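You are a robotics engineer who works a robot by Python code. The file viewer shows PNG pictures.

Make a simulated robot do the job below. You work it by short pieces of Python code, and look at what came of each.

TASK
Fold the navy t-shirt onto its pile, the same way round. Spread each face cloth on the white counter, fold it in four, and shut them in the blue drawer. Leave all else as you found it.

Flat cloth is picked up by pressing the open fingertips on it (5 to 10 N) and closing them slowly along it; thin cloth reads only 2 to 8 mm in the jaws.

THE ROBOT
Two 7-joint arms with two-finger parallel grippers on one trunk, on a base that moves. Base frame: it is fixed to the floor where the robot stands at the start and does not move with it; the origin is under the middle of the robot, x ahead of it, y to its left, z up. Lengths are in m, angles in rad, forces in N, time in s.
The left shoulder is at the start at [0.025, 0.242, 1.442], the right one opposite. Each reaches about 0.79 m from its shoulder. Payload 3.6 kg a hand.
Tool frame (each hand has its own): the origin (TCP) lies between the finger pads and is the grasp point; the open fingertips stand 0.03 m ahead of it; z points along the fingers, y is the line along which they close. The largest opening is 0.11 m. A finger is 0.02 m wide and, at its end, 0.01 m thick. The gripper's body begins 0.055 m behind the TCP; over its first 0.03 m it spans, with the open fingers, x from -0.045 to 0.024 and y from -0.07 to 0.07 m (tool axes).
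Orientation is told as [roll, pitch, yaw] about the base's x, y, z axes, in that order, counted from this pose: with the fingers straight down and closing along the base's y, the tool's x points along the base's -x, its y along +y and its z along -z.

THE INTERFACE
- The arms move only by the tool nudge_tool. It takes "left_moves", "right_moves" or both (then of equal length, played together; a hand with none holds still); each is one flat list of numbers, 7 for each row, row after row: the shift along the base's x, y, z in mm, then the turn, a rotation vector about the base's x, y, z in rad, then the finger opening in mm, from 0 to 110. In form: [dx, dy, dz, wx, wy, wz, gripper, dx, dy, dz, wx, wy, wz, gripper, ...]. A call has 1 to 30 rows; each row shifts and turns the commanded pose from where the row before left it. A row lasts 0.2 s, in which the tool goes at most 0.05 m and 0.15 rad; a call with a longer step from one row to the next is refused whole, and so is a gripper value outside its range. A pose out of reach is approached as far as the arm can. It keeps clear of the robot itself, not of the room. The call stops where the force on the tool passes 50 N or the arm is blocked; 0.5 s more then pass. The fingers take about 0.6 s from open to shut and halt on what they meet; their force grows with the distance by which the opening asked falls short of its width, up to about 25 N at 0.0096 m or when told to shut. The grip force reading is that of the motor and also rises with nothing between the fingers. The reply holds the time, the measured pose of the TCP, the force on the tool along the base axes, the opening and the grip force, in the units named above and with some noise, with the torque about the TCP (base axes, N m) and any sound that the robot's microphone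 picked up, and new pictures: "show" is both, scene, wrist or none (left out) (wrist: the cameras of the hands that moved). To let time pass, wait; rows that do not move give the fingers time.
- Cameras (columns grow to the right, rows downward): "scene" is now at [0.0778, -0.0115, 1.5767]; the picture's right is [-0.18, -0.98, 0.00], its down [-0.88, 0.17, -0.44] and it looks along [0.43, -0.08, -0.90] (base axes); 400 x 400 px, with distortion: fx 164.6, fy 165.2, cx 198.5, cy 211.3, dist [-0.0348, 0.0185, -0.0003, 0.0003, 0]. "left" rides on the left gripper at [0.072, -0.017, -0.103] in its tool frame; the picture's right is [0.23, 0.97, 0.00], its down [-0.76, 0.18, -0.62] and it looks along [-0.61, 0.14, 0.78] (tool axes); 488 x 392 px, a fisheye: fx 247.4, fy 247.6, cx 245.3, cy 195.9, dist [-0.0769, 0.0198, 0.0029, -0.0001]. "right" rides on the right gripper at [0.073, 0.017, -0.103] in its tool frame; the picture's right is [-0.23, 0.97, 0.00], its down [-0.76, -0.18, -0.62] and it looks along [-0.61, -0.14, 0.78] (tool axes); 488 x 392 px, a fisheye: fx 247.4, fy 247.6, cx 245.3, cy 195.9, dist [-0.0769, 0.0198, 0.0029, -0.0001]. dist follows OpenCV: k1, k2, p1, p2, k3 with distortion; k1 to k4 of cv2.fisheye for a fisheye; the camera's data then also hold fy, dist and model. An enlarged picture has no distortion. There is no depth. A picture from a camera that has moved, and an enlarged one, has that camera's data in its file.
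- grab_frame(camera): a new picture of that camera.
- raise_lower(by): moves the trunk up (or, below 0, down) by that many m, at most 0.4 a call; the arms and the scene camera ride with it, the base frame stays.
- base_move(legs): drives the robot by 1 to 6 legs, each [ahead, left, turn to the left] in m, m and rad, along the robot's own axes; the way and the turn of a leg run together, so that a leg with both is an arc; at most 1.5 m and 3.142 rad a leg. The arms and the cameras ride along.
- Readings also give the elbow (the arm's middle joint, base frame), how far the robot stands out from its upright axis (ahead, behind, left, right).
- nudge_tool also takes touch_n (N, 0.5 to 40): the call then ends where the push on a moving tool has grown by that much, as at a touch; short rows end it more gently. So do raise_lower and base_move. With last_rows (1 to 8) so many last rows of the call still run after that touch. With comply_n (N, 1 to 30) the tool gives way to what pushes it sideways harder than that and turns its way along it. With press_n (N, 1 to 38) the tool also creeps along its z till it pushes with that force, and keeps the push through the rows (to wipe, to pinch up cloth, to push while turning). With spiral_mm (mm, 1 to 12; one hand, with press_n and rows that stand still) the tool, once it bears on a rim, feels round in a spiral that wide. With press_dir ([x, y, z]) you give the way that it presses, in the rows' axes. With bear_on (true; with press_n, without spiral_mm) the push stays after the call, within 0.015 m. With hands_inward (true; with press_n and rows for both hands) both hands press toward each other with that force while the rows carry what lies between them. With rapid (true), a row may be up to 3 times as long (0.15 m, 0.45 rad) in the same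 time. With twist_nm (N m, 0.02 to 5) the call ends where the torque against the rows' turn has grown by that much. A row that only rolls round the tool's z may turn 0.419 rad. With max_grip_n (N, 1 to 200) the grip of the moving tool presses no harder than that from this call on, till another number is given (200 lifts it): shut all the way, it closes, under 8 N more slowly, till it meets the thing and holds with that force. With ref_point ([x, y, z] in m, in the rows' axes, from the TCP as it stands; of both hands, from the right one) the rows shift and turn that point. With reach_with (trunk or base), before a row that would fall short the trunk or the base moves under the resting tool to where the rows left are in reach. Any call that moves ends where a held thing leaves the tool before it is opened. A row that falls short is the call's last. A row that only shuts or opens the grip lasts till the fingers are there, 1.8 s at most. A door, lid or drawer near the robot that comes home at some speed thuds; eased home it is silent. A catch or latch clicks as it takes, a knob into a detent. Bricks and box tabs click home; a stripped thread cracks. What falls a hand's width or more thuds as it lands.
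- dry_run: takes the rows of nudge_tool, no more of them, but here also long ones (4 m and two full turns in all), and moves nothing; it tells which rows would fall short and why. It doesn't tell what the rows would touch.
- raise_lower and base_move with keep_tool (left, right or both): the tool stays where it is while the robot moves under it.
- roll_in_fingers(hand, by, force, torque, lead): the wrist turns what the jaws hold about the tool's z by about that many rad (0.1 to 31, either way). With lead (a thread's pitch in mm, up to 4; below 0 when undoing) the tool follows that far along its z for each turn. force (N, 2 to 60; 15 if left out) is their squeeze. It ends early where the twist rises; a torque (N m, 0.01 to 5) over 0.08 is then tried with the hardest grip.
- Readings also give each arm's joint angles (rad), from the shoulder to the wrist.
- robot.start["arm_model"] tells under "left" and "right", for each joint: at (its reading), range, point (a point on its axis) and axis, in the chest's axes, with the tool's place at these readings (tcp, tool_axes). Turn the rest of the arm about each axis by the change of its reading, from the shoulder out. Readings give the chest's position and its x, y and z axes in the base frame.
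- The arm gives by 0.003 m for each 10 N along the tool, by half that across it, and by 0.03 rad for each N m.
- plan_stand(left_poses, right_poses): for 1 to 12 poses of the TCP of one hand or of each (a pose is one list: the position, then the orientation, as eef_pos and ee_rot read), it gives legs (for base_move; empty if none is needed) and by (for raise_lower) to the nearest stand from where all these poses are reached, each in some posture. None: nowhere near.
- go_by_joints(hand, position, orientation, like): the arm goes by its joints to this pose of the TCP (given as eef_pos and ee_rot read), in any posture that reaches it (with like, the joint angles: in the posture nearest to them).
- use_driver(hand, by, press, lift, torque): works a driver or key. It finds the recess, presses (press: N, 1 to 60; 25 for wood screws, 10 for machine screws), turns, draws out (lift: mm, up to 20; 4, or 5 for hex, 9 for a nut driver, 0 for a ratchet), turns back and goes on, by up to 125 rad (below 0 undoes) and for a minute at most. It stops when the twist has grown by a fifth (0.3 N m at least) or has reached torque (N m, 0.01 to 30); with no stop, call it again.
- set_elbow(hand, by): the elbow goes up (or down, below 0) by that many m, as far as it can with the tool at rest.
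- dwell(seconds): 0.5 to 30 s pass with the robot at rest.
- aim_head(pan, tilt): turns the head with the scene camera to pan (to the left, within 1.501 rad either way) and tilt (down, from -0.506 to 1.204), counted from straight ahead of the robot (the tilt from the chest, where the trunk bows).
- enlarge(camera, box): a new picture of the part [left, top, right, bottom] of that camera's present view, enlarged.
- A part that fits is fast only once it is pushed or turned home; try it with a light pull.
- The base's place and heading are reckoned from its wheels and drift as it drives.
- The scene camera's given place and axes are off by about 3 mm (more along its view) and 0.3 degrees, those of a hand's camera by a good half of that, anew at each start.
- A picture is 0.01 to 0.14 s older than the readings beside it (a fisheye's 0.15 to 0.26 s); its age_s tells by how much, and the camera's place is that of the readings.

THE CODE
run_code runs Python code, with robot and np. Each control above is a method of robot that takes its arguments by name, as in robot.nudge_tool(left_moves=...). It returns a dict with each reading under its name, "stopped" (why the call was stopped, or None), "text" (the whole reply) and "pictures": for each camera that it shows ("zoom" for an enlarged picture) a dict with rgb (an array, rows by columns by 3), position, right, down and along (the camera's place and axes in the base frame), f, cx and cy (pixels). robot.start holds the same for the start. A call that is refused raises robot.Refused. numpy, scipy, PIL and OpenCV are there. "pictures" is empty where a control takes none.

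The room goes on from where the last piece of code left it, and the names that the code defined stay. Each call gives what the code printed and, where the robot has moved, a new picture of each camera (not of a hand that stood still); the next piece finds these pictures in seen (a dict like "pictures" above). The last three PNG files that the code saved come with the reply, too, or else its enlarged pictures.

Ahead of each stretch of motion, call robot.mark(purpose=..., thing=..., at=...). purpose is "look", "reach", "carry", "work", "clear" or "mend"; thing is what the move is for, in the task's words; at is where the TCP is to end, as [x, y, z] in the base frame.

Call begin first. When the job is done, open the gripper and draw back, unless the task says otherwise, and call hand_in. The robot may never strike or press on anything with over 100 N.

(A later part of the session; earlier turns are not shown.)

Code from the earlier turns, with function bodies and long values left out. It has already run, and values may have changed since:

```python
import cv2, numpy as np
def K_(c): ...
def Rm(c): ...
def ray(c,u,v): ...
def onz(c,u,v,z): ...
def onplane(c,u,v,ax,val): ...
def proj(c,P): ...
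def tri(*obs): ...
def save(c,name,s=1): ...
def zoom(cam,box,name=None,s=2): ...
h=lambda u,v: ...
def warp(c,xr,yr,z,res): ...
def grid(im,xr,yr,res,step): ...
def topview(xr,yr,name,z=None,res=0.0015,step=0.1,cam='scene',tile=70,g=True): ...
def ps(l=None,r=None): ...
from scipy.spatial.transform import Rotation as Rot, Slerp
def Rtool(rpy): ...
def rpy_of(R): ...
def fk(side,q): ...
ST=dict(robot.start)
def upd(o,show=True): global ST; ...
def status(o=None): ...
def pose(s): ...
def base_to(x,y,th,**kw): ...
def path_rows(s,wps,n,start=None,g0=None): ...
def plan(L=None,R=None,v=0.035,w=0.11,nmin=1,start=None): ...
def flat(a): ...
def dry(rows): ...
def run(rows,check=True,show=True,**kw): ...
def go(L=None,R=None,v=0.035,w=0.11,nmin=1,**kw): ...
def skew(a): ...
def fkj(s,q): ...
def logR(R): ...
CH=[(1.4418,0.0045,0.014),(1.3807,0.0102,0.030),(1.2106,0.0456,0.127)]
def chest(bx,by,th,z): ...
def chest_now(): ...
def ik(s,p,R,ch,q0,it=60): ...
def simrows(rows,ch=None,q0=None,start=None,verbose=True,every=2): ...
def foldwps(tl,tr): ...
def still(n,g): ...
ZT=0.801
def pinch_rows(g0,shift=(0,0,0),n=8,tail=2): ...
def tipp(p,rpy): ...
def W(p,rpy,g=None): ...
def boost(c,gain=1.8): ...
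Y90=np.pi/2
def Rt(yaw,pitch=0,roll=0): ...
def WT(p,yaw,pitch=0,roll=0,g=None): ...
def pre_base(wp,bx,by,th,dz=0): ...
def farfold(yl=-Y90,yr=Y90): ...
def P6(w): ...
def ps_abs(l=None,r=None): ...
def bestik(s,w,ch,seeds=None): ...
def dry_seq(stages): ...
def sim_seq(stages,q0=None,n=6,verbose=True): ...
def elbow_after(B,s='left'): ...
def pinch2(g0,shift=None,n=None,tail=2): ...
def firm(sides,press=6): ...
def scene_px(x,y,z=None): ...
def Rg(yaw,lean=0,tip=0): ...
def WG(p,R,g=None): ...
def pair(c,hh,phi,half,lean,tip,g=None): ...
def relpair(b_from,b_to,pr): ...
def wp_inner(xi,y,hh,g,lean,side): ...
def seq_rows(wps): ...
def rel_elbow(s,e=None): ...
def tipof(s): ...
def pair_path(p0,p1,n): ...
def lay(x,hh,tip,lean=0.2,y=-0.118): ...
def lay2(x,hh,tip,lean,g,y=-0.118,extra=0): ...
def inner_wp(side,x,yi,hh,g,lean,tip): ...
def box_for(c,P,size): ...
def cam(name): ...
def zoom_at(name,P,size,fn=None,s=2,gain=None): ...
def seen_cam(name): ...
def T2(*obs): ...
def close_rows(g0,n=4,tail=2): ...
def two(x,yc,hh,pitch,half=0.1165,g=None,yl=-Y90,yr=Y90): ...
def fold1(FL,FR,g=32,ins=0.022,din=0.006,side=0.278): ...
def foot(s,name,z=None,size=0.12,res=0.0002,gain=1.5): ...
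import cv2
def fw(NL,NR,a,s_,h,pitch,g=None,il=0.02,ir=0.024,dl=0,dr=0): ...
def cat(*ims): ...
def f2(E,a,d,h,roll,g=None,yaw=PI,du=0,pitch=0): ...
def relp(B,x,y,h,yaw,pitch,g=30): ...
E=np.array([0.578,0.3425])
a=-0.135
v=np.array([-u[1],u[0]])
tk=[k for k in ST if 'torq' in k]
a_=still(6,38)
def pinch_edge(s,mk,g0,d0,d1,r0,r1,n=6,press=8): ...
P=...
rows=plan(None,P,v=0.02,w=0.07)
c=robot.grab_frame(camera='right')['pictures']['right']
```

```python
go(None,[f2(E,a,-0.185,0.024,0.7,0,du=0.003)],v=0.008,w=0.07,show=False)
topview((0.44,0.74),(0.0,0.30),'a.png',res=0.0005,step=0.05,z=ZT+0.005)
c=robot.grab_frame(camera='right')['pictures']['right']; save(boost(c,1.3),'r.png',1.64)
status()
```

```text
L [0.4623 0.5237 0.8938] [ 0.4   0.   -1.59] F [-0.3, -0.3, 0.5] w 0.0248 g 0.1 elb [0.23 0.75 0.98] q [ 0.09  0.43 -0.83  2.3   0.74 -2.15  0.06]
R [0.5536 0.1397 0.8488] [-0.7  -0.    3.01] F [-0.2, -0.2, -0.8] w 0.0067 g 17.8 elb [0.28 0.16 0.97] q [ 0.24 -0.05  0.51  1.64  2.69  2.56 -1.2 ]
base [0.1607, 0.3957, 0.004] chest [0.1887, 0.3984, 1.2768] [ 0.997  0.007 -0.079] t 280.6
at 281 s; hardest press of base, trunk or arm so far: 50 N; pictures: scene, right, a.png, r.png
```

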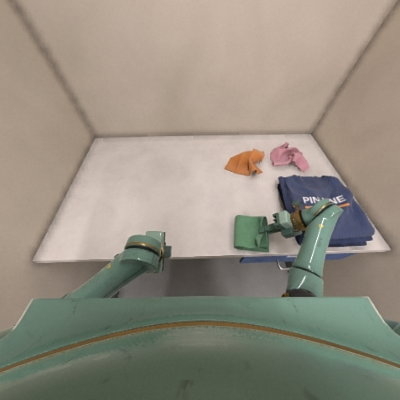

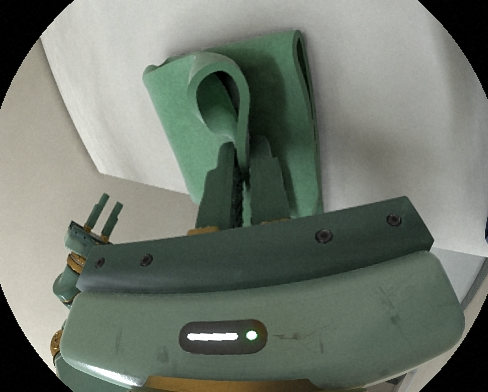

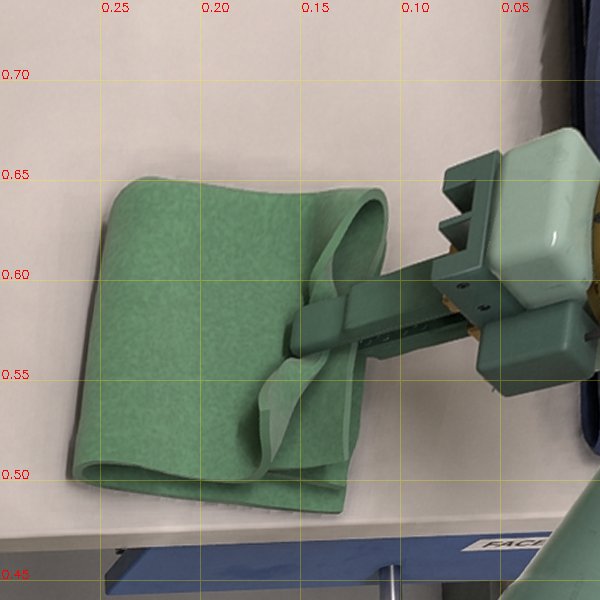

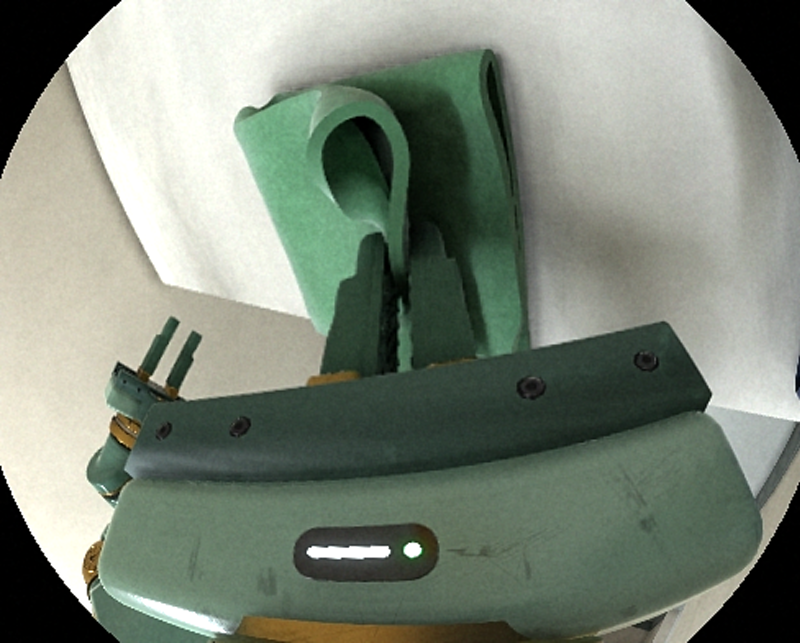

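```python
P=[f2(E,a,-0.187,0.027,0.7,18,du=0.003),f2(E,a,-0.205,0.03,0.62,22,du=0.003),f2(E,a,-0.222,0.045,0.48,24,du=0.003),f2(E,a,-0.225,0.085,0.25,26,du=0.003)]
rows=plan(None,P,v=0.014,w=0.07)
rows={s:np.r_[still(2,17),r_] for s,r_ in rows.items()}
for s in rows: rows[s][2:,6]=np.maximum(rows[s][2:,6],17)
robot.mark(purpose='clear',thing='green face cloth',at=[float(x) for x in P[-1][0]])
run(rows)
topview((0.44,0.74),(0.0,0.30),'a.png',res=0.0005,step=0.05,z=ZT+0.008)
c=robot.grab_frame(camera='right')['pictures']['right']; save(boost(c,1.3),'r.png',1.64)
topview((0.84,1.2),(-0.25,0.35),'b.png',res=0.0006,step=0.05,z=ZT+0.003)
```

```text
L [0.4623 0.5237 0.8939] [ 0.4   0.   -1.59] F [-0.3, -0.2, 0.5] w 0.0248 g 0.2 elb [0.23 0.75 0.98] q [ 0.1   0.43 -0.83  2.3   0.74 -2.15  0.06]
R [0.5491 0.1111 0.9155] [-0.25  0.    3.01] F [-0.1, -0.4, -0.8] w 0.0257 g 0.0 elb [0.28 0.08 0.98] q [ 0.21  0.24  0.13  1.94  2.42  2.82 -1.01]
base [0.1607, 0.3957, 0.004] chest [0.1887, 0.3984, 1.2768] [ 0.997  0.007 -0.079] t 283.4
  > right joints allow a turn about the tool's z of: [4.014, -2.269]
  > hardest press of base, trunk or arm so far: 50 N
  > stops so far: 2
at 283 s; hardest press of base, trunk or arm so far: 50 N; pictures: scene, right, a.png, r.png, b.png
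```

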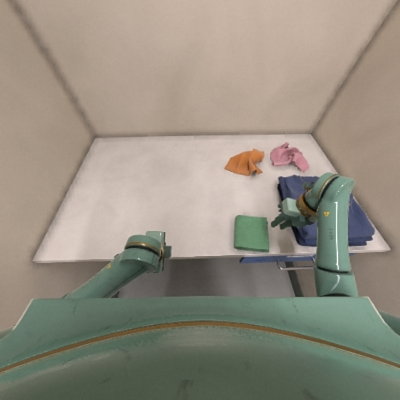

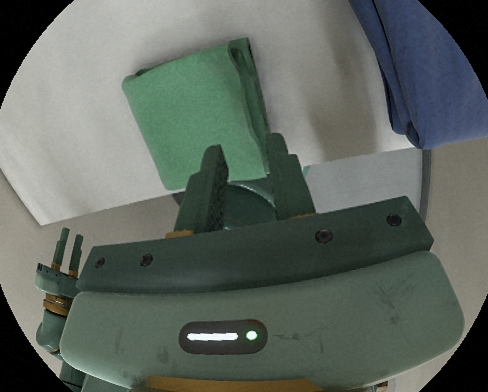

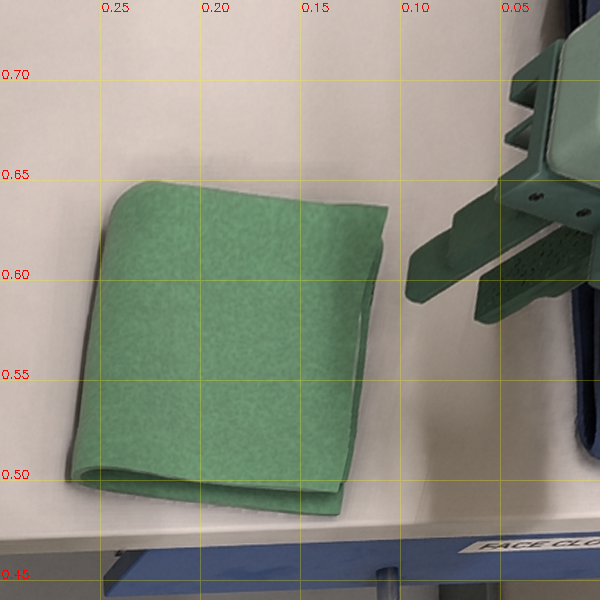

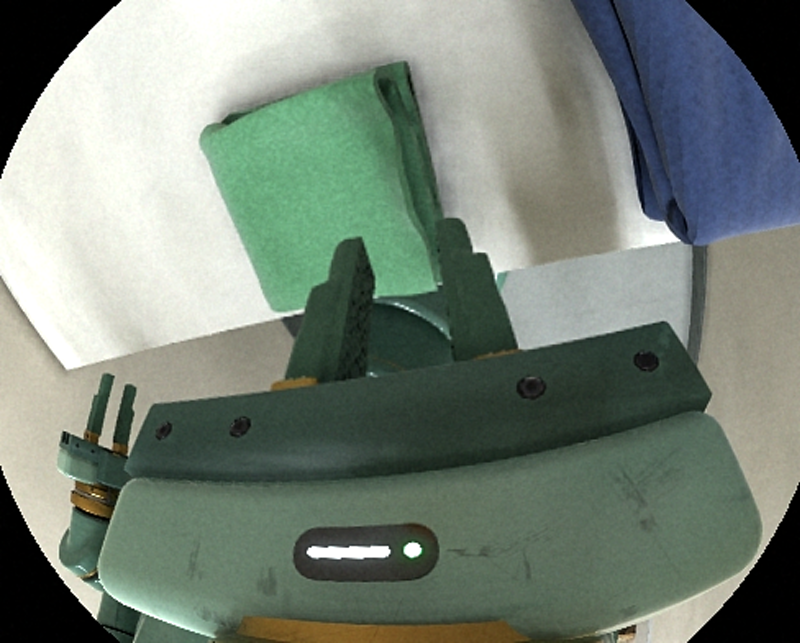

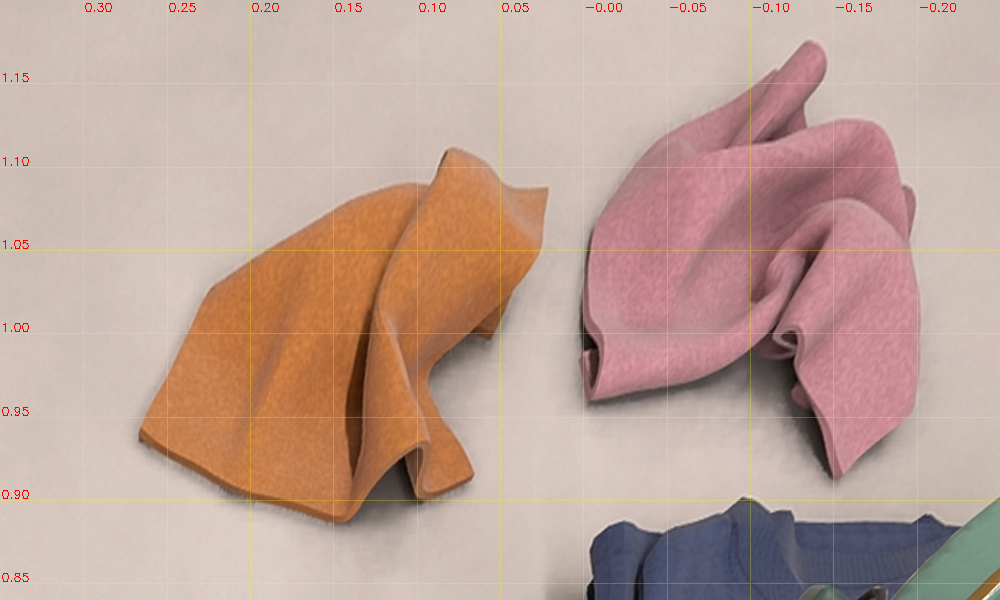

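```python
print({k:ST[k] for k in ST if 'stands' in k or 'trunk' in k})
c0=zoom_at('scene',[0.97,0.16,ZT],0.34,'a.png',2)
def cp(P,a,side,h,pitch=0,g=None,d=0):
    """corner pinch pose: closing along angle a"""
    u=np.array([np.cos(a),np.sin(a)])
    return WG([*(np.array(P)+u*d),h],Rot.from_euler('z',a).as_matrix()@Rt(-Y90 if side=='left' else Y90,pitch),g)
for B in[(0.30,0.17,0,1.277),(0.30,0.17,0,1.22),(0.30,0.17,0,1.17),(0.30,0.17,0,1.12),(0.33,0.22,-0.08,1.2)]:
    st=[(B,cp((0.94,0.24),-0.35,'left',h,-0.07),cp((0.922,0.087),0.35,'right',h,-0.07)) for h in(0.05,0.0)]
    print(B,chest(*B)[0],dry_seq(st)[:300].replace('\n',' '))
```

```text
{'trunk travel left (down, up)': [-0.39, 0.373], 'stands out': [0.48, 0.31, 0.43, 0.39], 'hardest press of base, trunk or arm so far': '50 N'}
Traceback (most recent call last):
  File "code115", line 2, in <module>
    c0=zoom_at('scene',[0.97,0.16,ZT],0.34,'a.png',2)
  File "code85", line 4, in zoom_at
    c=seen_cam(name); z=zoom(name,box_for(c,P,size))
                        ~~~~^^^^^^^^^^^^^^^^^^^^^^^^
  File "code2", line 43, in zoom
    c=robot.enlarge(camera=cam,box=[int(b) for b in box])['pictures']['zoom']
      ~~~~~~~~~~~~~^^^^^^^^^^^^^^^^^^^^^^^^^^^^^^^^^^^^^^
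Refused: the box must be [left, top, right, bottom]
at 283 s; hardest press of base, trunk or arm so far: 50 N; pictures: 792_zoom.png
```

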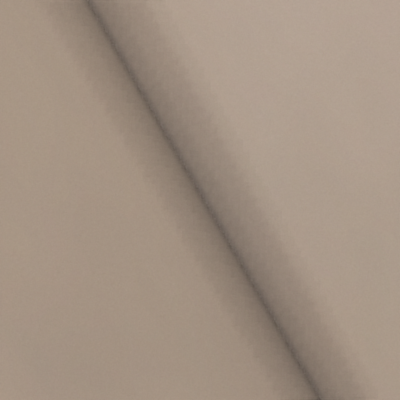

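```python
status()
cO=zoom('scene',[218,135,274,191],'a.png',2)
cP=zoom('scene',[262,130,318,186],'b.png',2)
def cp(P,a,side,h,pitch=0,g=None,d=0):
    """corner pinch pose: closing along angle a"""
    u=np.array([np.cos(a),np.sin(a)])
    return WG([*(np.array(P)+u*d),h],Rot.from_euler('z',a).as_matrix()@Rt(-Y90 if side=='left' else Y90,pitch),g)
for B in[(0.30,0.17,0,1.277),(0.30,0.17,0,1.22),(0.30,0.17,0,1.17),(0.30,0.17,0,1.12),(0.33,0.22,-0.08,1.2)]:
    st=[(B,cp((0.94,0.24),-0.35,'left',h,-0.07),cp((0.922,0.087),0.35,'right',h,-0.07)) for h in(0.05,0.0)]
    print(B,chest(*B)[0],dry_seq(st)[:300].replace('\n',' '))
```

```text
L [0.4623 0.5237 0.8939] [ 0.4   0.   -1.59] F [-0.3, -0.2, 0.5] w 0.0248 g 0.2 elb [0.23 0.75 0.98] q [ 0.1   0.43 -0.83  2.3   0.74 -2.15  0.06]
R [0.5491 0.1111 0.9155] [-0.25  0.    3.01] F [-0.1, -0.4, -0.8] w 0.0257 g 0.0 elb [0.28 0.08 0.98] q [ 0.21  0.24  0.13  1.94  2.42  2.82 -1.01]
base [0.1607, 0.3957, 0.004] chest [0.1887, 0.3984, 1.2768] [ 0.997  0.007 -0.079] t 283.4
(0.3, 0.17, 0, 1.277) [0.3282 0.17   1.277 ] left hand would fall short: row 1, 2 (row 1: the arm is stretched; short by 0.029 m and 0.035 rad; the last pose is in reach with the trunk moved by -0.2 m; with reach_with the robot looks for a place from which the rows are in reach) right hand would fall short: row 1, 2 (row 1: the arm is stretche
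(0.3, 0.17, 0, 1.22) [0.3428 0.17   1.22  ] left hand would fall short: row 2 (row 2: the arm is stretched; short by 0.043 m and 0.0 rad; the last pose is in reach with the trunk moved by -0.15 m; with reach_with the robot looks for a place from which the rows are in reach)
(0.3, 0.17, 0, 1.17) [0.3584 0.17   1.17  ] every row is in reach
(0.3, 0.17, 0, 1.12) [0.3765 0.17   1.12  ] every row is in reach
(0.33, 0.22, -0.08, 1.2) [0.3786 0.2161 1.2   ] every row is in reach
at 283 s; hardest press of base, trunk or arm so far: 50 N; pictures: scene, a.png, b.png
```

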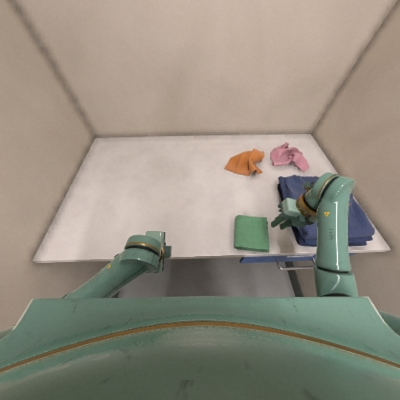

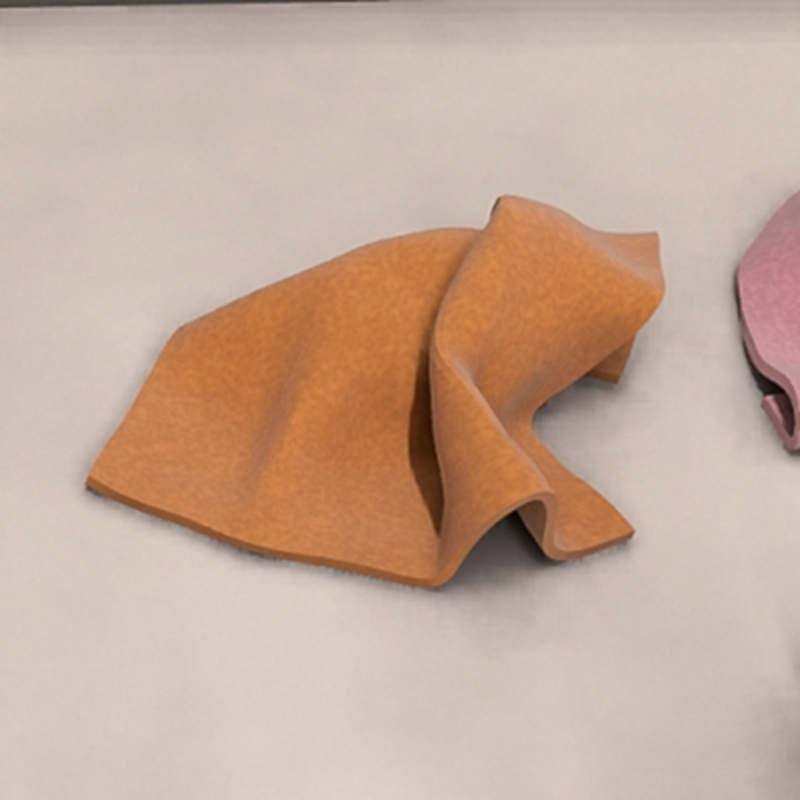

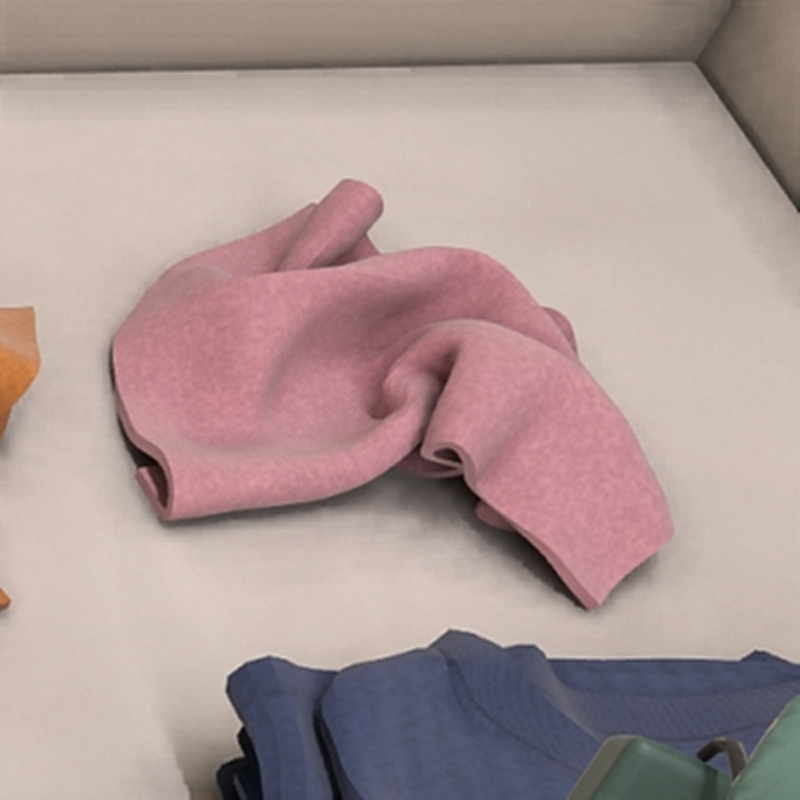

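```python
c=robot.grab_frame(camera='left')['pictures']['left']
im=boost(c,1.4); im=np.ascontiguousarray(cv2.resize(np.asarray(im),None,fx=2,fy=2))
bx,by,_=ST['robot x, y, heading']
for z in(0.3,0.4,0.5,0.6,0.7,0.75,0.8,0.85,0.9):
    for dx,col in((0.0,(255,255,0)),(0.05,(0,255,255)),(0.1,(255,0,0)),(0.15,(255,0,255)),(0.2,(0,0,255))):
        uv=proj(c,np.array([[bx+dx,by,z]]))[0]*2
        if np.isfinite(uv).all(): cv2.circle(im,(int(uv[0]),int(uv[1])),3,col,-1)
        if dx==0.2 and np.isfinite(uv).all(): cv2.putText(im,str(z),(int(uv[0])+4,int(uv[1])),0,0.45,(0,0,255),1)
save(im,'a.png',1)
```

```text
at 283 s; hardest press of base, trunk or arm so far: 50 N; pictures: a.png
```

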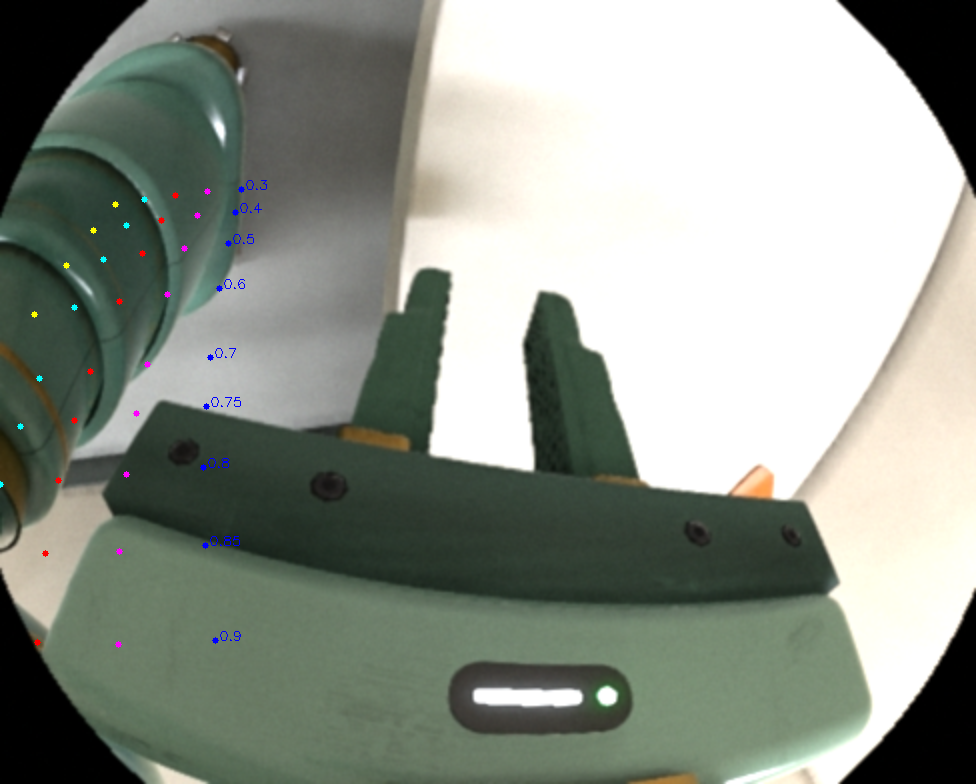

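```python
print(np.round(np.array(CH),3).tolist())
B=(0.31,0.19,-0.04,1.18); dz=B[3]-ST['chest position'][2]
hl=cp((0.905,0.255),-0.3,'left',0.065,-0.2,g=30); hr=cp((0.885,0.075),0.3,'right',0.075,-0.2,g=30)
pl=pre_base(hl,*B[:3],dz); pr=pre_base(hr,*B[:3],dz)
mr=(0.5*(pose('right')[0]+pr[0])+[0,0,0.02],Slerp([0,1],Rot.from_matrix([pose('right')[1],pr[1]]))(0.5).as_matrix(),28)
ml=(0.5*(pose('left')[0]+pl[0])+[0,0.01,0.01],Slerp([0,1],Rot.from_matrix([pose('left')[1],pl[1]]))(0.5).as_matrix(),28)
rows=plan([ml,pl],[mr,pr],v=0.042,w=0.13); print(len(rows['left']),dry(rows),pl[0],pr[0])
_=simrows(rows,every=4)
print(dry_seq([(B,hl,hr),(B,cp((0.94,0.24),-0.35,'left',0,-0.09),cp((0.925,0.087),0.35,'right',0,-0.09))]))
```

```text
[[1.442, 0.004, 0.014], [1.381, 0.01, 0.03], [1.211, 0.046, 0.127], [1.334, 0.017, 0.048], [1.27, 0.03, 0.083], [1.401, 0.008, 0.024], [1.3, 0.023, 0.065]]
9 every row is in reach [0.7465 0.4883 0.9922] [0.7346 0.3041 1.0022]
l 0 [0.48 0.52 0.9 ] err 0.000 q [ 0.14  0.4  -0.79  2.28  0.82 -2.2   0.04] elb [0.24 0.74 0.98]
l 4 [0.62 0.51 0.96] err 0.000 q [ 0.55  0.19 -0.59  1.87  1.23 -2.41 -0.14] elb [0.37 0.69 1.01]
l 8 [0.75 0.49 0.99] err 0.000 q [ 0.98  0.02 -0.58  1.17  1.19 -2.16 -0.53] elb [0.47 0.63 1.1 ]
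r 0 [0.56 0.12 0.93] err 0.000 q [ 0.25  0.24  0.09  1.94  2.41  2.83 -0.91] elb [0.29 0.08 0.98]
r 4 [0.65 0.22 0.98] err 0.000 q [ 0.58  0.05 -0.14  1.75  2.19  2.81 -0.22] elb [0.38 0.15 1.02]
r 8 [0.73 0.3  1.  ] err 0.000 q [ 0.83 -0.34  0.04  1.29  2.01  2.35  0.44] elb [0.43 0.26 1.08]
every row is in reach
at 283 s; hardest press of base, trunk or arm so far: 50 N; pictures: scene
```

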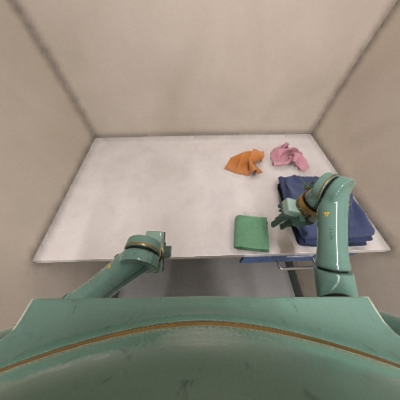

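```python
robot.mark(purpose='reach',thing='orange face cloth, near corners',at=[0.94,0.24,0.84])
run(rows,show=False)
base_to(*B[:3])
upd(robot.raise_lower(by=B[3]-ST['chest position'][2]))
topview((0.84,1.16),(-0.02,0.34),'a.png',res=0.0004,step=0.02,z=ZT+0.003)
for s in('left','right'):
    c=robot.grab_frame(camera=s)['pictures'][s]; save(boost(c,1.1),s[0]+'.png',1.64)
```

```text
L [0.9009 0.2558 0.9919] [ 0.2  -0.   -1.86] F [-0.3, -0.2, 0.5] w 0.0308 g 0.0 elb [0.63 0.41 1.1 ] q [ 0.98  0.03 -0.59  1.18  1.2  -2.16 -0.52]
R [0.8827 0.0716 1.0017] [-0.2   0.    1.88] F [-0.2, -0.2, -0.5] w 0.0286 g 0.1 elb [0.58 0.02 1.08] q [ 0.83 -0.26 -0.08  1.29  2.13  2.38  0.52]
base [0.3146, 0.1879, -0.031] chest [0.3401, 0.1875, 1.2773] [ 0.996 -0.032 -0.079] t 289.3
  > hardest press of base, trunk or arm so far: 50 N
  > stops so far: 2
L [0.9002 0.256  0.8961] [ 0.2  -0.   -1.86] F [-0.6, -0.5, 0.4] w 0.0308 g 0.0 elb [0.65 0.44 0.99] q [ 1.02  0.12 -0.7   1.34  1.34 -2.22 -0.37]
R [0.8817 0.072  0.9057] [-0.2   0.    1.88] F [-0.5, -0.1, -0.2] w 0.0286 g 0.0 elb [ 0.6  -0.    0.96] q [ 0.84 -0.18 -0.21  1.44  2.13  2.54  0.49]
base [0.3146, 0.1878, -0.031] chest [0.3658, 0.1871, 1.1803] [ 0.988 -0.032 -0.153] t 291.1
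  > hardest press of base, trunk or arm so far: 50 N
  > stops so far: 2
at 291 s; hardest press of base, trunk or arm so far: 50 N; pictures: scene, right, left, a.png, l.png, r.png
```

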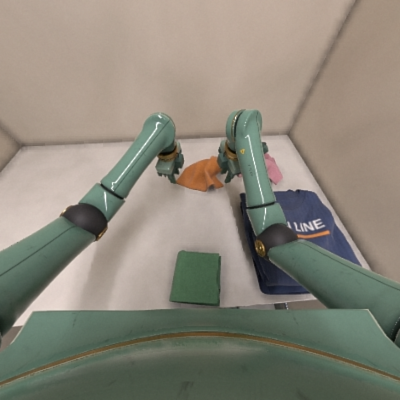

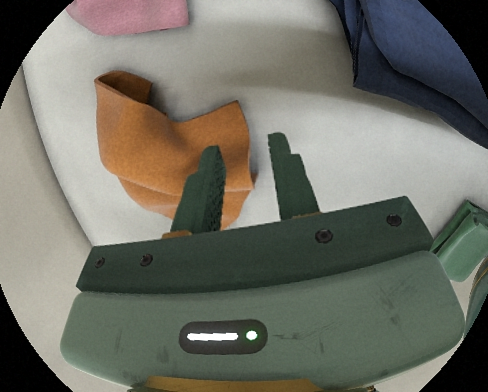

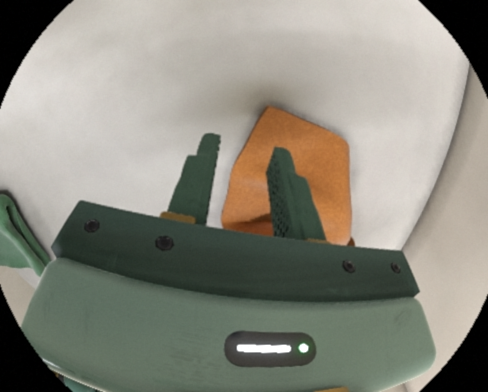

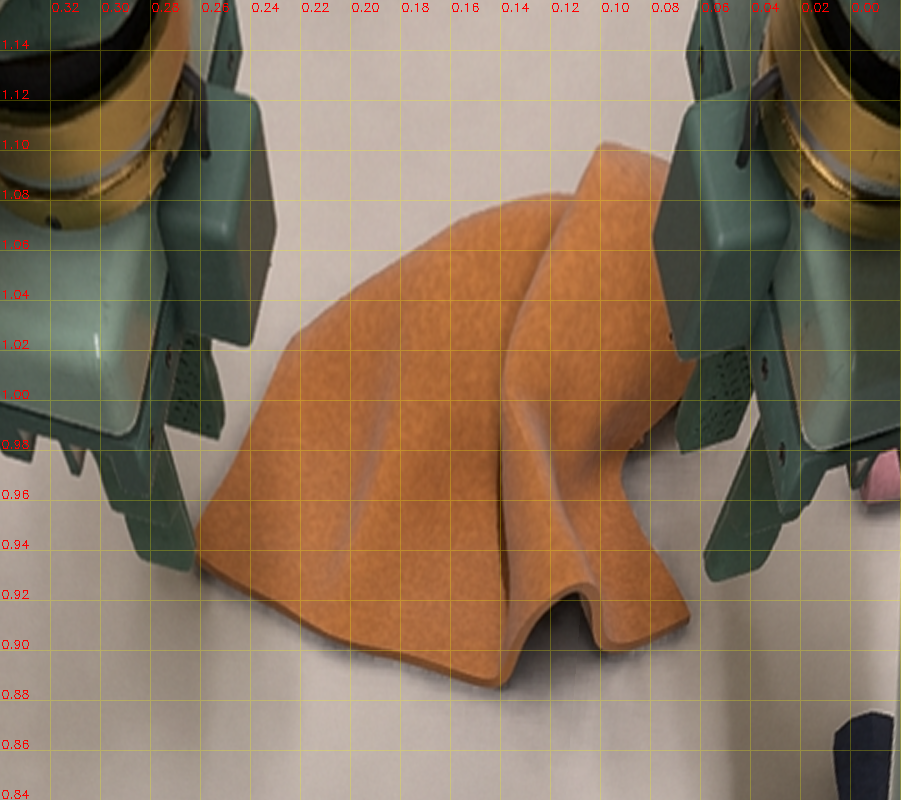

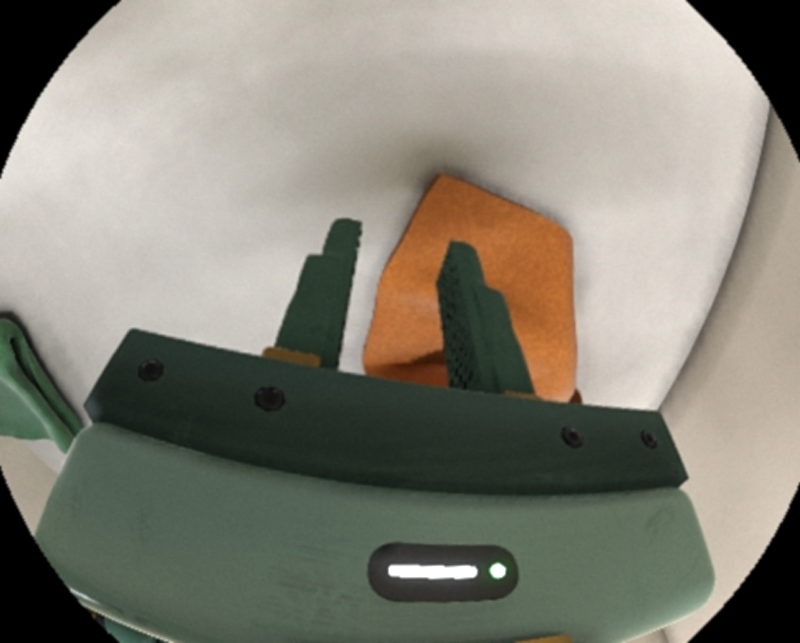

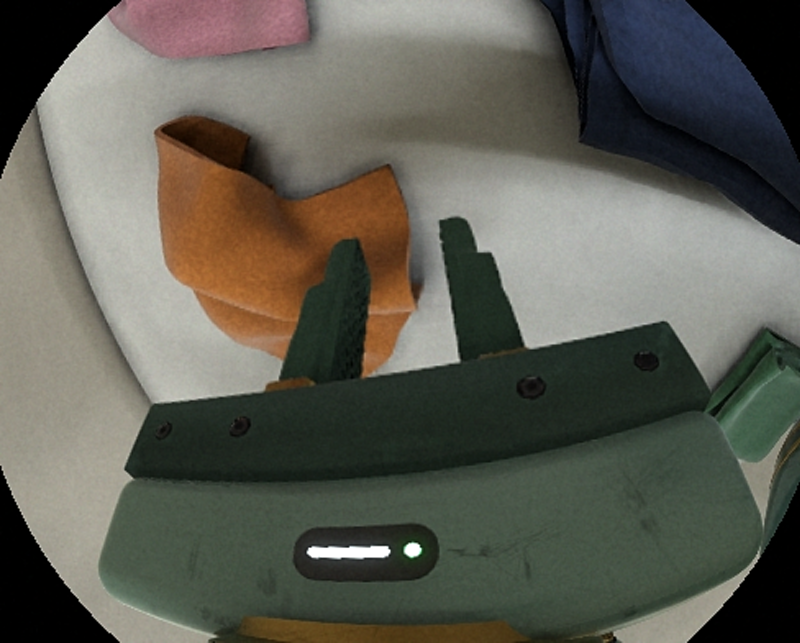

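```python
CH.append([1.18,0.051,0.153])
aL,aR=-0.45,0.4
PL=np.array([0.936,0.262])-0.019*np.array([-np.sin(aL),np.cos(aL)]); PR=np.array([0.912,0.064])+0.0155*np.array([-np.sin(aR),np.cos(aR)])
go([cp(PL,aL,'left',0.011,-0.085,30,0.012)],[cp(PR,aR,'right',0.011,-0.085,30,0.012)],v=0.02)
save(cat(foot('left',None,gain=1.0),foot('right',None,gain=1.2)),'a.png')
print(rel_elbow('left'),rel_elbow('right'))
```

```text
L [0.9363 0.2407 0.8406] [ 0.08 -0.   -2.02] F [-0.4, -0.3, 0.2] w 0.0308 g 0.1 elb [0.67 0.39 1.03] q [ 1.17 -0.03 -0.75  0.78  1.21 -1.9  -0.85]
R [0.9147 0.0829 0.8409] [-0.09 -0.    1.97] F [0.0, -0.3, -0.2] w 0.0286 g 0.2 elb [0.62 0.02 0.99] q [ 0.96 -0.28 -0.04  0.98  2.26  2.14  0.6 ]
base [0.3146, 0.1878, -0.031] chest [0.3668, 0.1869, 1.1805] [ 0.988 -0.032 -0.154] t 293.0
  > left joints allow a turn about the tool's z of: [2.094, -4.014]
  > right joints allow a turn about the tool's z of: [2.443, -3.84]
  > hardest press of base, trunk or arm so far: 50 N
  > stops so far: 2
[ 0.3138  0.2119 -0.1013] [ 0.2815 -0.1537 -0.1478]
at 293 s; hardest press of base, trunk or arm so far: 50 N; pictures: scene, right, left, a.png
```

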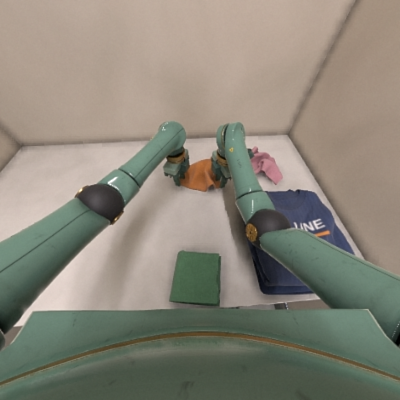

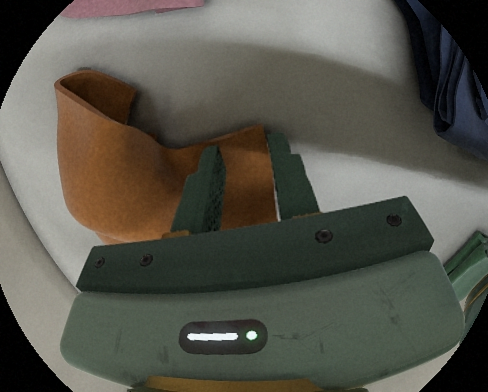

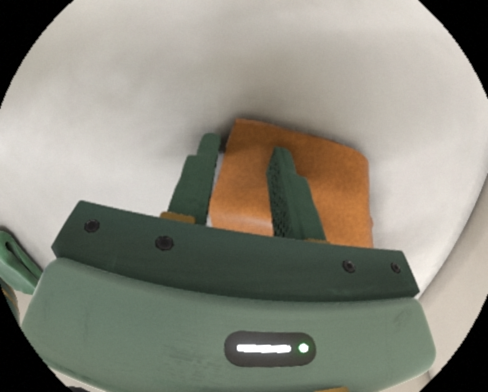

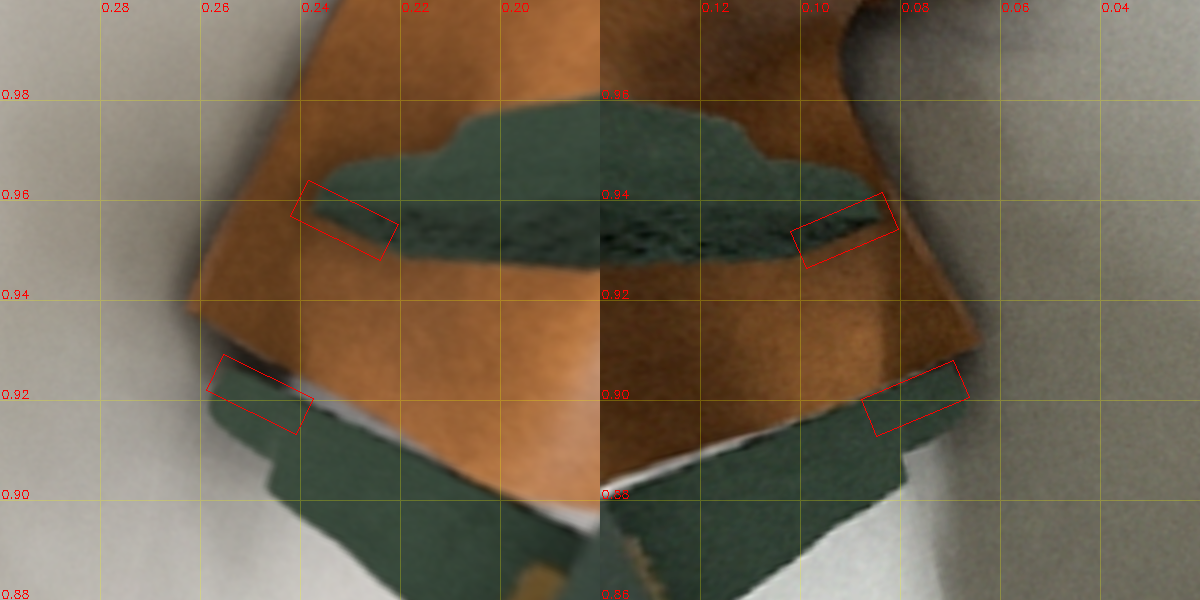

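```python
robot.mark(purpose='reach',thing='orange face cloth, pinch near corners',at=[0.942,0.238,0.832])
r={}
for s,aa,d in(('left',aL,1),('right',aR,-2)):
    a_=still(6,30); a_[0,:2]=d*np.array([np.cos(aa),np.sin(aa)]); a_[0,2]=-4; r[s]=a_
run(r,check=False,press_n=7,show=False)
print([ (ST[s+'_force'],ST[s+'_wrist_torque'],round(tipof(s)[2]-ZT,4)) for s in('left','right')])
def pinch_rows(mk,g0,d0,d1,r0,r1,n=5):
    wps=[mk(d0+(d1-d0)*t,r0+(r1-r0)*t**1.5,g0*(1-t)) for t in np.linspace(0,1,n+1)]
    return np.r_[seq_rows(wps),still(2,0)]
rows={'left':pinch_rows(lambda d,p,g:cp(PL,aL,'left',0,p,g,d),30,0.012,0.02,-0.085,-0.14),'right':pinch_rows(lambda d,p,g:cp(PR,aR,'right',0,p,g,d),30,0.012,0.02,-0.085,-0.14)}
run(rows,check=False,press_n=7); firm(['left','right'])
save(cat(boost(zoom('left',[160,70,340,250]),1.1),boost(zoom('right',[160,70,340,250]),1.5)),'a.png',1.3)
```

```text
[([-1.2, -0.2, 8.6], [0.0, 0.05, 0.02], np.float64(0.0025)), ([-0.8, -1.2, 7.3], [0.0, 0.05, 0.03], np.float64(-0.0012))]
L [0.9428 0.237  0.8336] [ 0.14  0.   -2.02] F [-2.0, 0.7, 7.1] w 0.0038 g 21.1 elb [0.67 0.39 1.03] q [ 1.16 -0.03 -0.77  0.78  1.16 -1.8  -0.9 ]
R [0.9196 0.0849 0.83  ] [-0.14  0.    1.97] F [-1.2, -1.0, 6.4] w 0.007 g 3.0 elb [0.61 0.03 0.99] q [ 0.94 -0.3   0.    0.98  2.29  2.01  0.64]
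base [0.3146, 0.1878, -0.031] chest [0.3652, 0.1872, 1.1806] [ 0.988 -0.032 -0.152] t 296.1
  > left joints allow a turn about the tool's z of: [2.094, -4.189]
  > right joints allow a turn about the tool's z of: [2.443, -3.84]
  > hardest press of base, trunk or arm so far: 50 N
  > stops so far: 2
L [0.9429 0.237  0.8336] [ 0.14  0.   -2.02] F [-2.2, 0.4, 7.3] w 0.0038 g 21.3 elb [0.67 0.39 1.03] q [ 1.16 -0.03 -0.77  0.78  1.16 -1.8  -0.9 ]
R [0.92   0.0852 0.8302] [-0.14  0.    1.97] F [0.0, -1.4, 6.8] w 0.0043 g 24.7 elb [0.61 0.03 0.99] q [ 0.93 -0.3   0.    0.98  2.29  2.01  0.65]
base [0.3146, 0.1878, -0.031] chest [0.3653, 0.1873, 1.1806] [ 0.988 -0.032 -0.152] t 297.3
  > right joints allow a turn about the tool's z of: [2.443, -3.84]
  > hardest press of base, trunk or arm so far: 50 N
  > stops so far: 2
at 297 s; hardest press of base, trunk or arm so far: 50 N; pictures: scene, right, left, a.png
```

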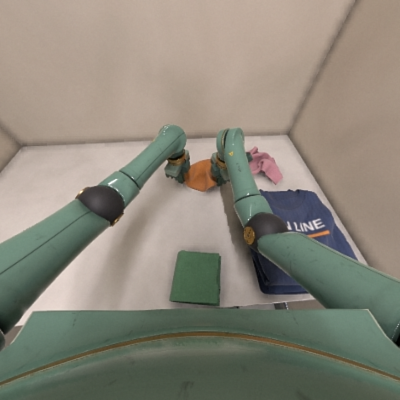

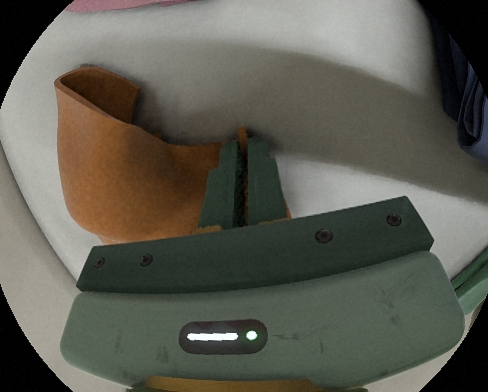

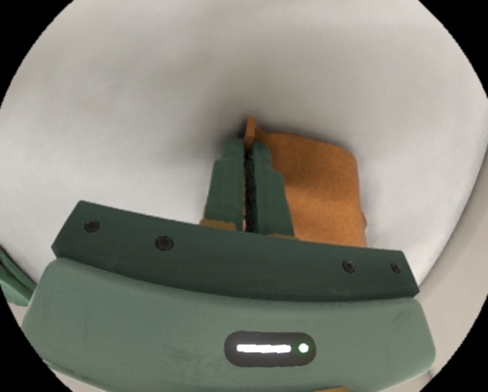

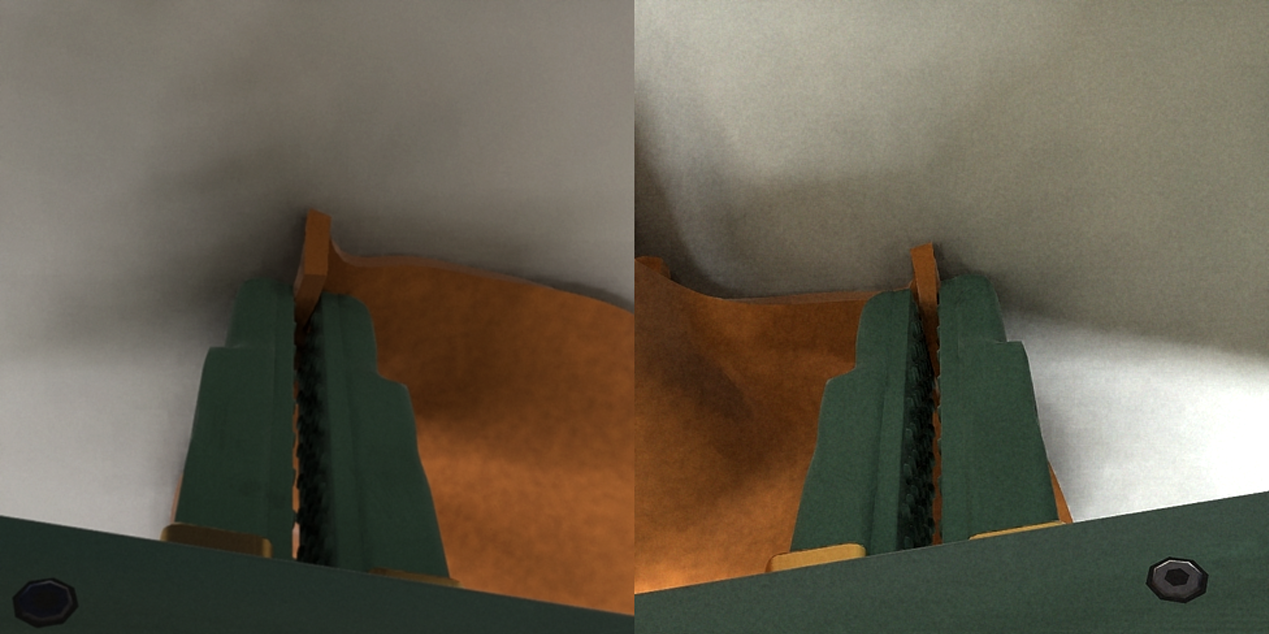

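```python
B0=(*ST['robot x, y, heading'],1.18)
B2=(0.19,0.445,0.0,1.28)
half=0.118
top=two(0.80,0.445,0.305,-0.8,half,0)
dz=B2[3]-ST['chest position'][2]
pl,pr=[pre_base(w,*B2[:3],dz) for w in top]; print(pl[0],pr[0])
m1=(cp((0.94,0.262),-0.25,'left',0.05,-0.25,0),cp((0.922,0.08),0.2,'right',0.05,-0.25,0))
rows=plan([m1[0],pl],[m1[1],pr],v=0.03,w=0.11); print(len(rows['left']),dry(rows))
st=[(B0,*m1),(B0,pl,pr),(B2,*top),(B2,*two(0.79,0.445,0.275,-0.8,half)),(B2,*two(0.66,0.445,0.14,-0.75,half)),(B2,*two(0.527,0.445,0.016,-0.7,half)),(B2,*two(0.50,0.445,0.03,-0.6,half)),(B2,*two(0.51,0.445,0.06,-0.4,half)),(B2,*two(0.765,0.445,0.0,0.07,half))]
print(dry_seq(st)); _=sim_seq(st)
```

```text
[0.9065 0.2875 1.0275] [0.8991 0.0516 1.0275]
8 every row is in reach
left hand would fall short: row 9 (row 9: the arm is stretched; short by 0.009 m and 0.017 rad; the last pose is in reach with the trunk moved by -0.1 m; with reach_with the robot looks for a place from which the rows are in reach)
right hand would fall short: row 9 (row 9: the arm is stretched; short by 0.01 m and 0.017 rad; the last pose is in reach with the trunk moved by -0.1 m; with reach_with the robot looks for a place from which the rows are in reach)
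l 0 err 0.000 q [ 1.06  0.11 -0.71  1.2   1.2  -2.01 -0.51] elb [0.65 0.43 1.  ] rel elb [ 0.3   0.26 -0.13] rel wr [ 0.53  0.11 -0.04]
l 1 err 0.000 q [ 0.98  0.26 -0.67  1.88  0.98 -2.16 -0.09] elb [0.64 0.48 0.99] rel elb [ 0.29  0.3  -0.15] rel wr [0.4  0.12 0.04]
l 2 err 0.000 q [ 0.96  0.27 -0.71  1.78  0.95 -2.05 -0.15] elb [0.49 0.75 1.1 ] rel elb [ 0.28  0.31 -0.16] rel wr [0.42 0.12 0.01]
l 3 err 0.000 q [ 0.9   0.3  -0.74  1.81  0.88 -1.98 -0.15] elb [0.47 0.76 1.09] rel elb [ 0.27  0.31 -0.17] rel wr [ 0.42  0.12 -0.02]
l 4 err 0.000 q [ 0.5   0.46 -0.92  2.11  0.6  -1.88  0.02] elb [0.37 0.8  1.02] rel elb [ 0.17  0.36 -0.25] rel wr [ 0.31  0.12 -0.15]
l 5 err 0.000 q [ 0.19  0.57 -1.18  2.09  0.15 -1.65  0.21] elb [0.28 0.83 1.  ] rel elb [ 0.08  0.39 -0.27] rel wr [ 0.19  0.12 -0.28]
l 6 err 0.000 q [ 0.14  0.57 -1.12  2.2   0.3  -1.79  0.19] elb [0.27 0.83 1.  ] rel elb [ 0.07  0.39 -0.27] rel wr [ 0.18  0.12 -0.25]
l 7 err 0.000 q [ 0.17  0.46 -0.91  2.25  0.75 -2.11  0.15] elb [0.28 0.81 0.99] rel elb [ 0.09  0.36 -0.28] rel wr [ 0.22  0.12 -0.2 ]
l 8 err 0.012 q [ 1.18 -0.18 -0.71  0.06  1.01 -1.44 -0.91] elb [0.51 0.64 1.13] rel elb [ 0.3   0.19 -0.12] rel wr [ 0.57  0.12 -0.21]
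r 0 err 0.000 q [ 0.86 -0.31 -0.04  1.27  2.17  2.18  0.72] elb [0.6  0.03 0.97] rel elb [ 0.26 -0.15 -0.17] rel wr [ 0.52 -0.1  -0.04]
r 1 err 0.000 q [ 0.73 -0.35 -0.13  1.88  2.07  2.08  0.87] elb [0.57 0.05 0.95] rel elb [ 0.24 -0.13 -0.2 ] rel wr [ 0.4  -0.12  0.04]
r 2 err 0.000 q [ 0.71 -0.35 -0.09  1.78  2.13  1.99  0.93] elb [0.43 0.31 1.06] rel elb [ 0.23 -0.13 -0.2 ] rel wr [ 0.42 -0.12  0.01]
r 3 err 0.000 q [ 0.61 -0.35 -0.1   1.81  2.17  1.91  0.97] elb [0.41 0.31 1.04] rel elb [ 0.21 -0.13 -0.22] rel wr [ 0.42 -0.12 -0.02]
r 4 err 0.000 q [ 0.02 -0.31 -0.24  2.11  2.27  1.6   1.13] elb [0.25 0.31 0.98] rel elb [ 0.05 -0.14 -0.29] rel wr [ 0.31 -0.12 -0.15]
r 5 err 0.000 q [-0.48 -0.21 -0.3   2.09  2.41  1.06  1.47] elb [0.1  0.28 1.01] rel elb [-0.09 -0.17 -0.28] rel wr [ 0.19 -0.12 -0.28]
r 6 err 0.000 q [-0.52 -0.23 -0.32  2.2   2.35  1.25  1.36] elb [0.09 0.28 1.01] rel elb [-0.11 -0.16 -0.28] rel wr [ 0.18 -0.12 -0.25]
r 7 err 0.000 q [-0.35 -0.33 -0.3   2.25  2.15  1.79  1.02] elb [0.14 0.31 1.  ] rel elb [-0.05 -0.13 -0.28] rel wr [ 0.22 -0.12 -0.2 ]
r 8 err 0.012 q [ 1.17 -0.22  0.29  0.06  2.37  1.45  1.36] elb [0.51 0.27 1.13] rel elb [ 0.3  -0.17 -0.13] rel wr [ 0.57 -0.12 -0.21]
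at 297 s; hardest press of base, trunk or arm so far: 50 N; pictures: scene
```

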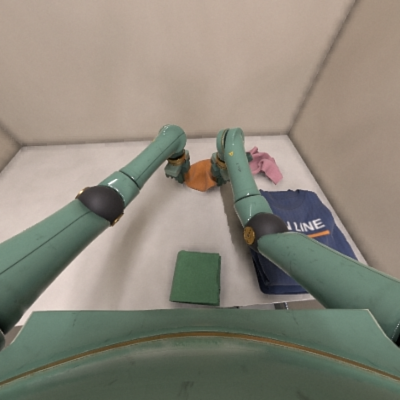

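```python
B2=(0.203,0.445,0.0,1.275)
st=[(B0,*m1),(B0,pl,pr),(B2,*top),(B2,*two(0.66,0.445,0.14,-0.75,half)),(B2,*two(0.525,0.445,0.016,-0.7,half)),(B2,*two(0.50,0.445,0.03,-0.6,half)),(B2,*two(0.51,0.445,0.06,-0.4,half)),(B2,*two(0.765,0.445,0.0,0.07,half))]
print(dry_seq(st))
dz=B2[3]-ST['chest position'][2]
pl,pr=[pre_base(w,*B2[:3],dz) for w in top]
robot.mark(purpose='carry',thing='orange face cloth',at=[float(x) for x in top[0][0]])
go([m1[0],pl],[m1[1],pr],v=0.028,w=0.1,show=False)
upd(robot.raise_lower(by=dz))
zoom('scene',[130,90,270,230],'a.png',2)
```

```text
every row is in reach
L [0.8945 0.2871 1.1239] [ 0.8  -0.01 -1.61] F [-0.5, -6.0, 0.8] w 0.0035 g 19.7 elb [0.62 0.48 1.09] q [ 0.93  0.25 -0.67  1.83  0.96 -2.1  -0.13]
R [0.8861 0.0534 1.1231] [-0.8  -0.01  1.55] F [0.3, 5.7, -0.9] w 0.0038 g 24.4 elb [ 0.56 -0.    1.04] q [ 0.72 -0.17 -0.25  1.83  2.22  2.12  1.04]
base [0.3146, 0.1878, -0.031] chest [0.3413, 0.1881, 1.2743] [ 0.996 -0.032 -0.082] t 301.3
  > hardest press of base, trunk or arm so far: 50 N
  > stops so far: 2
at 301 s; hardest press of base, trunk or arm so far: 50 N; pictures: scene, right, left, a.png
```

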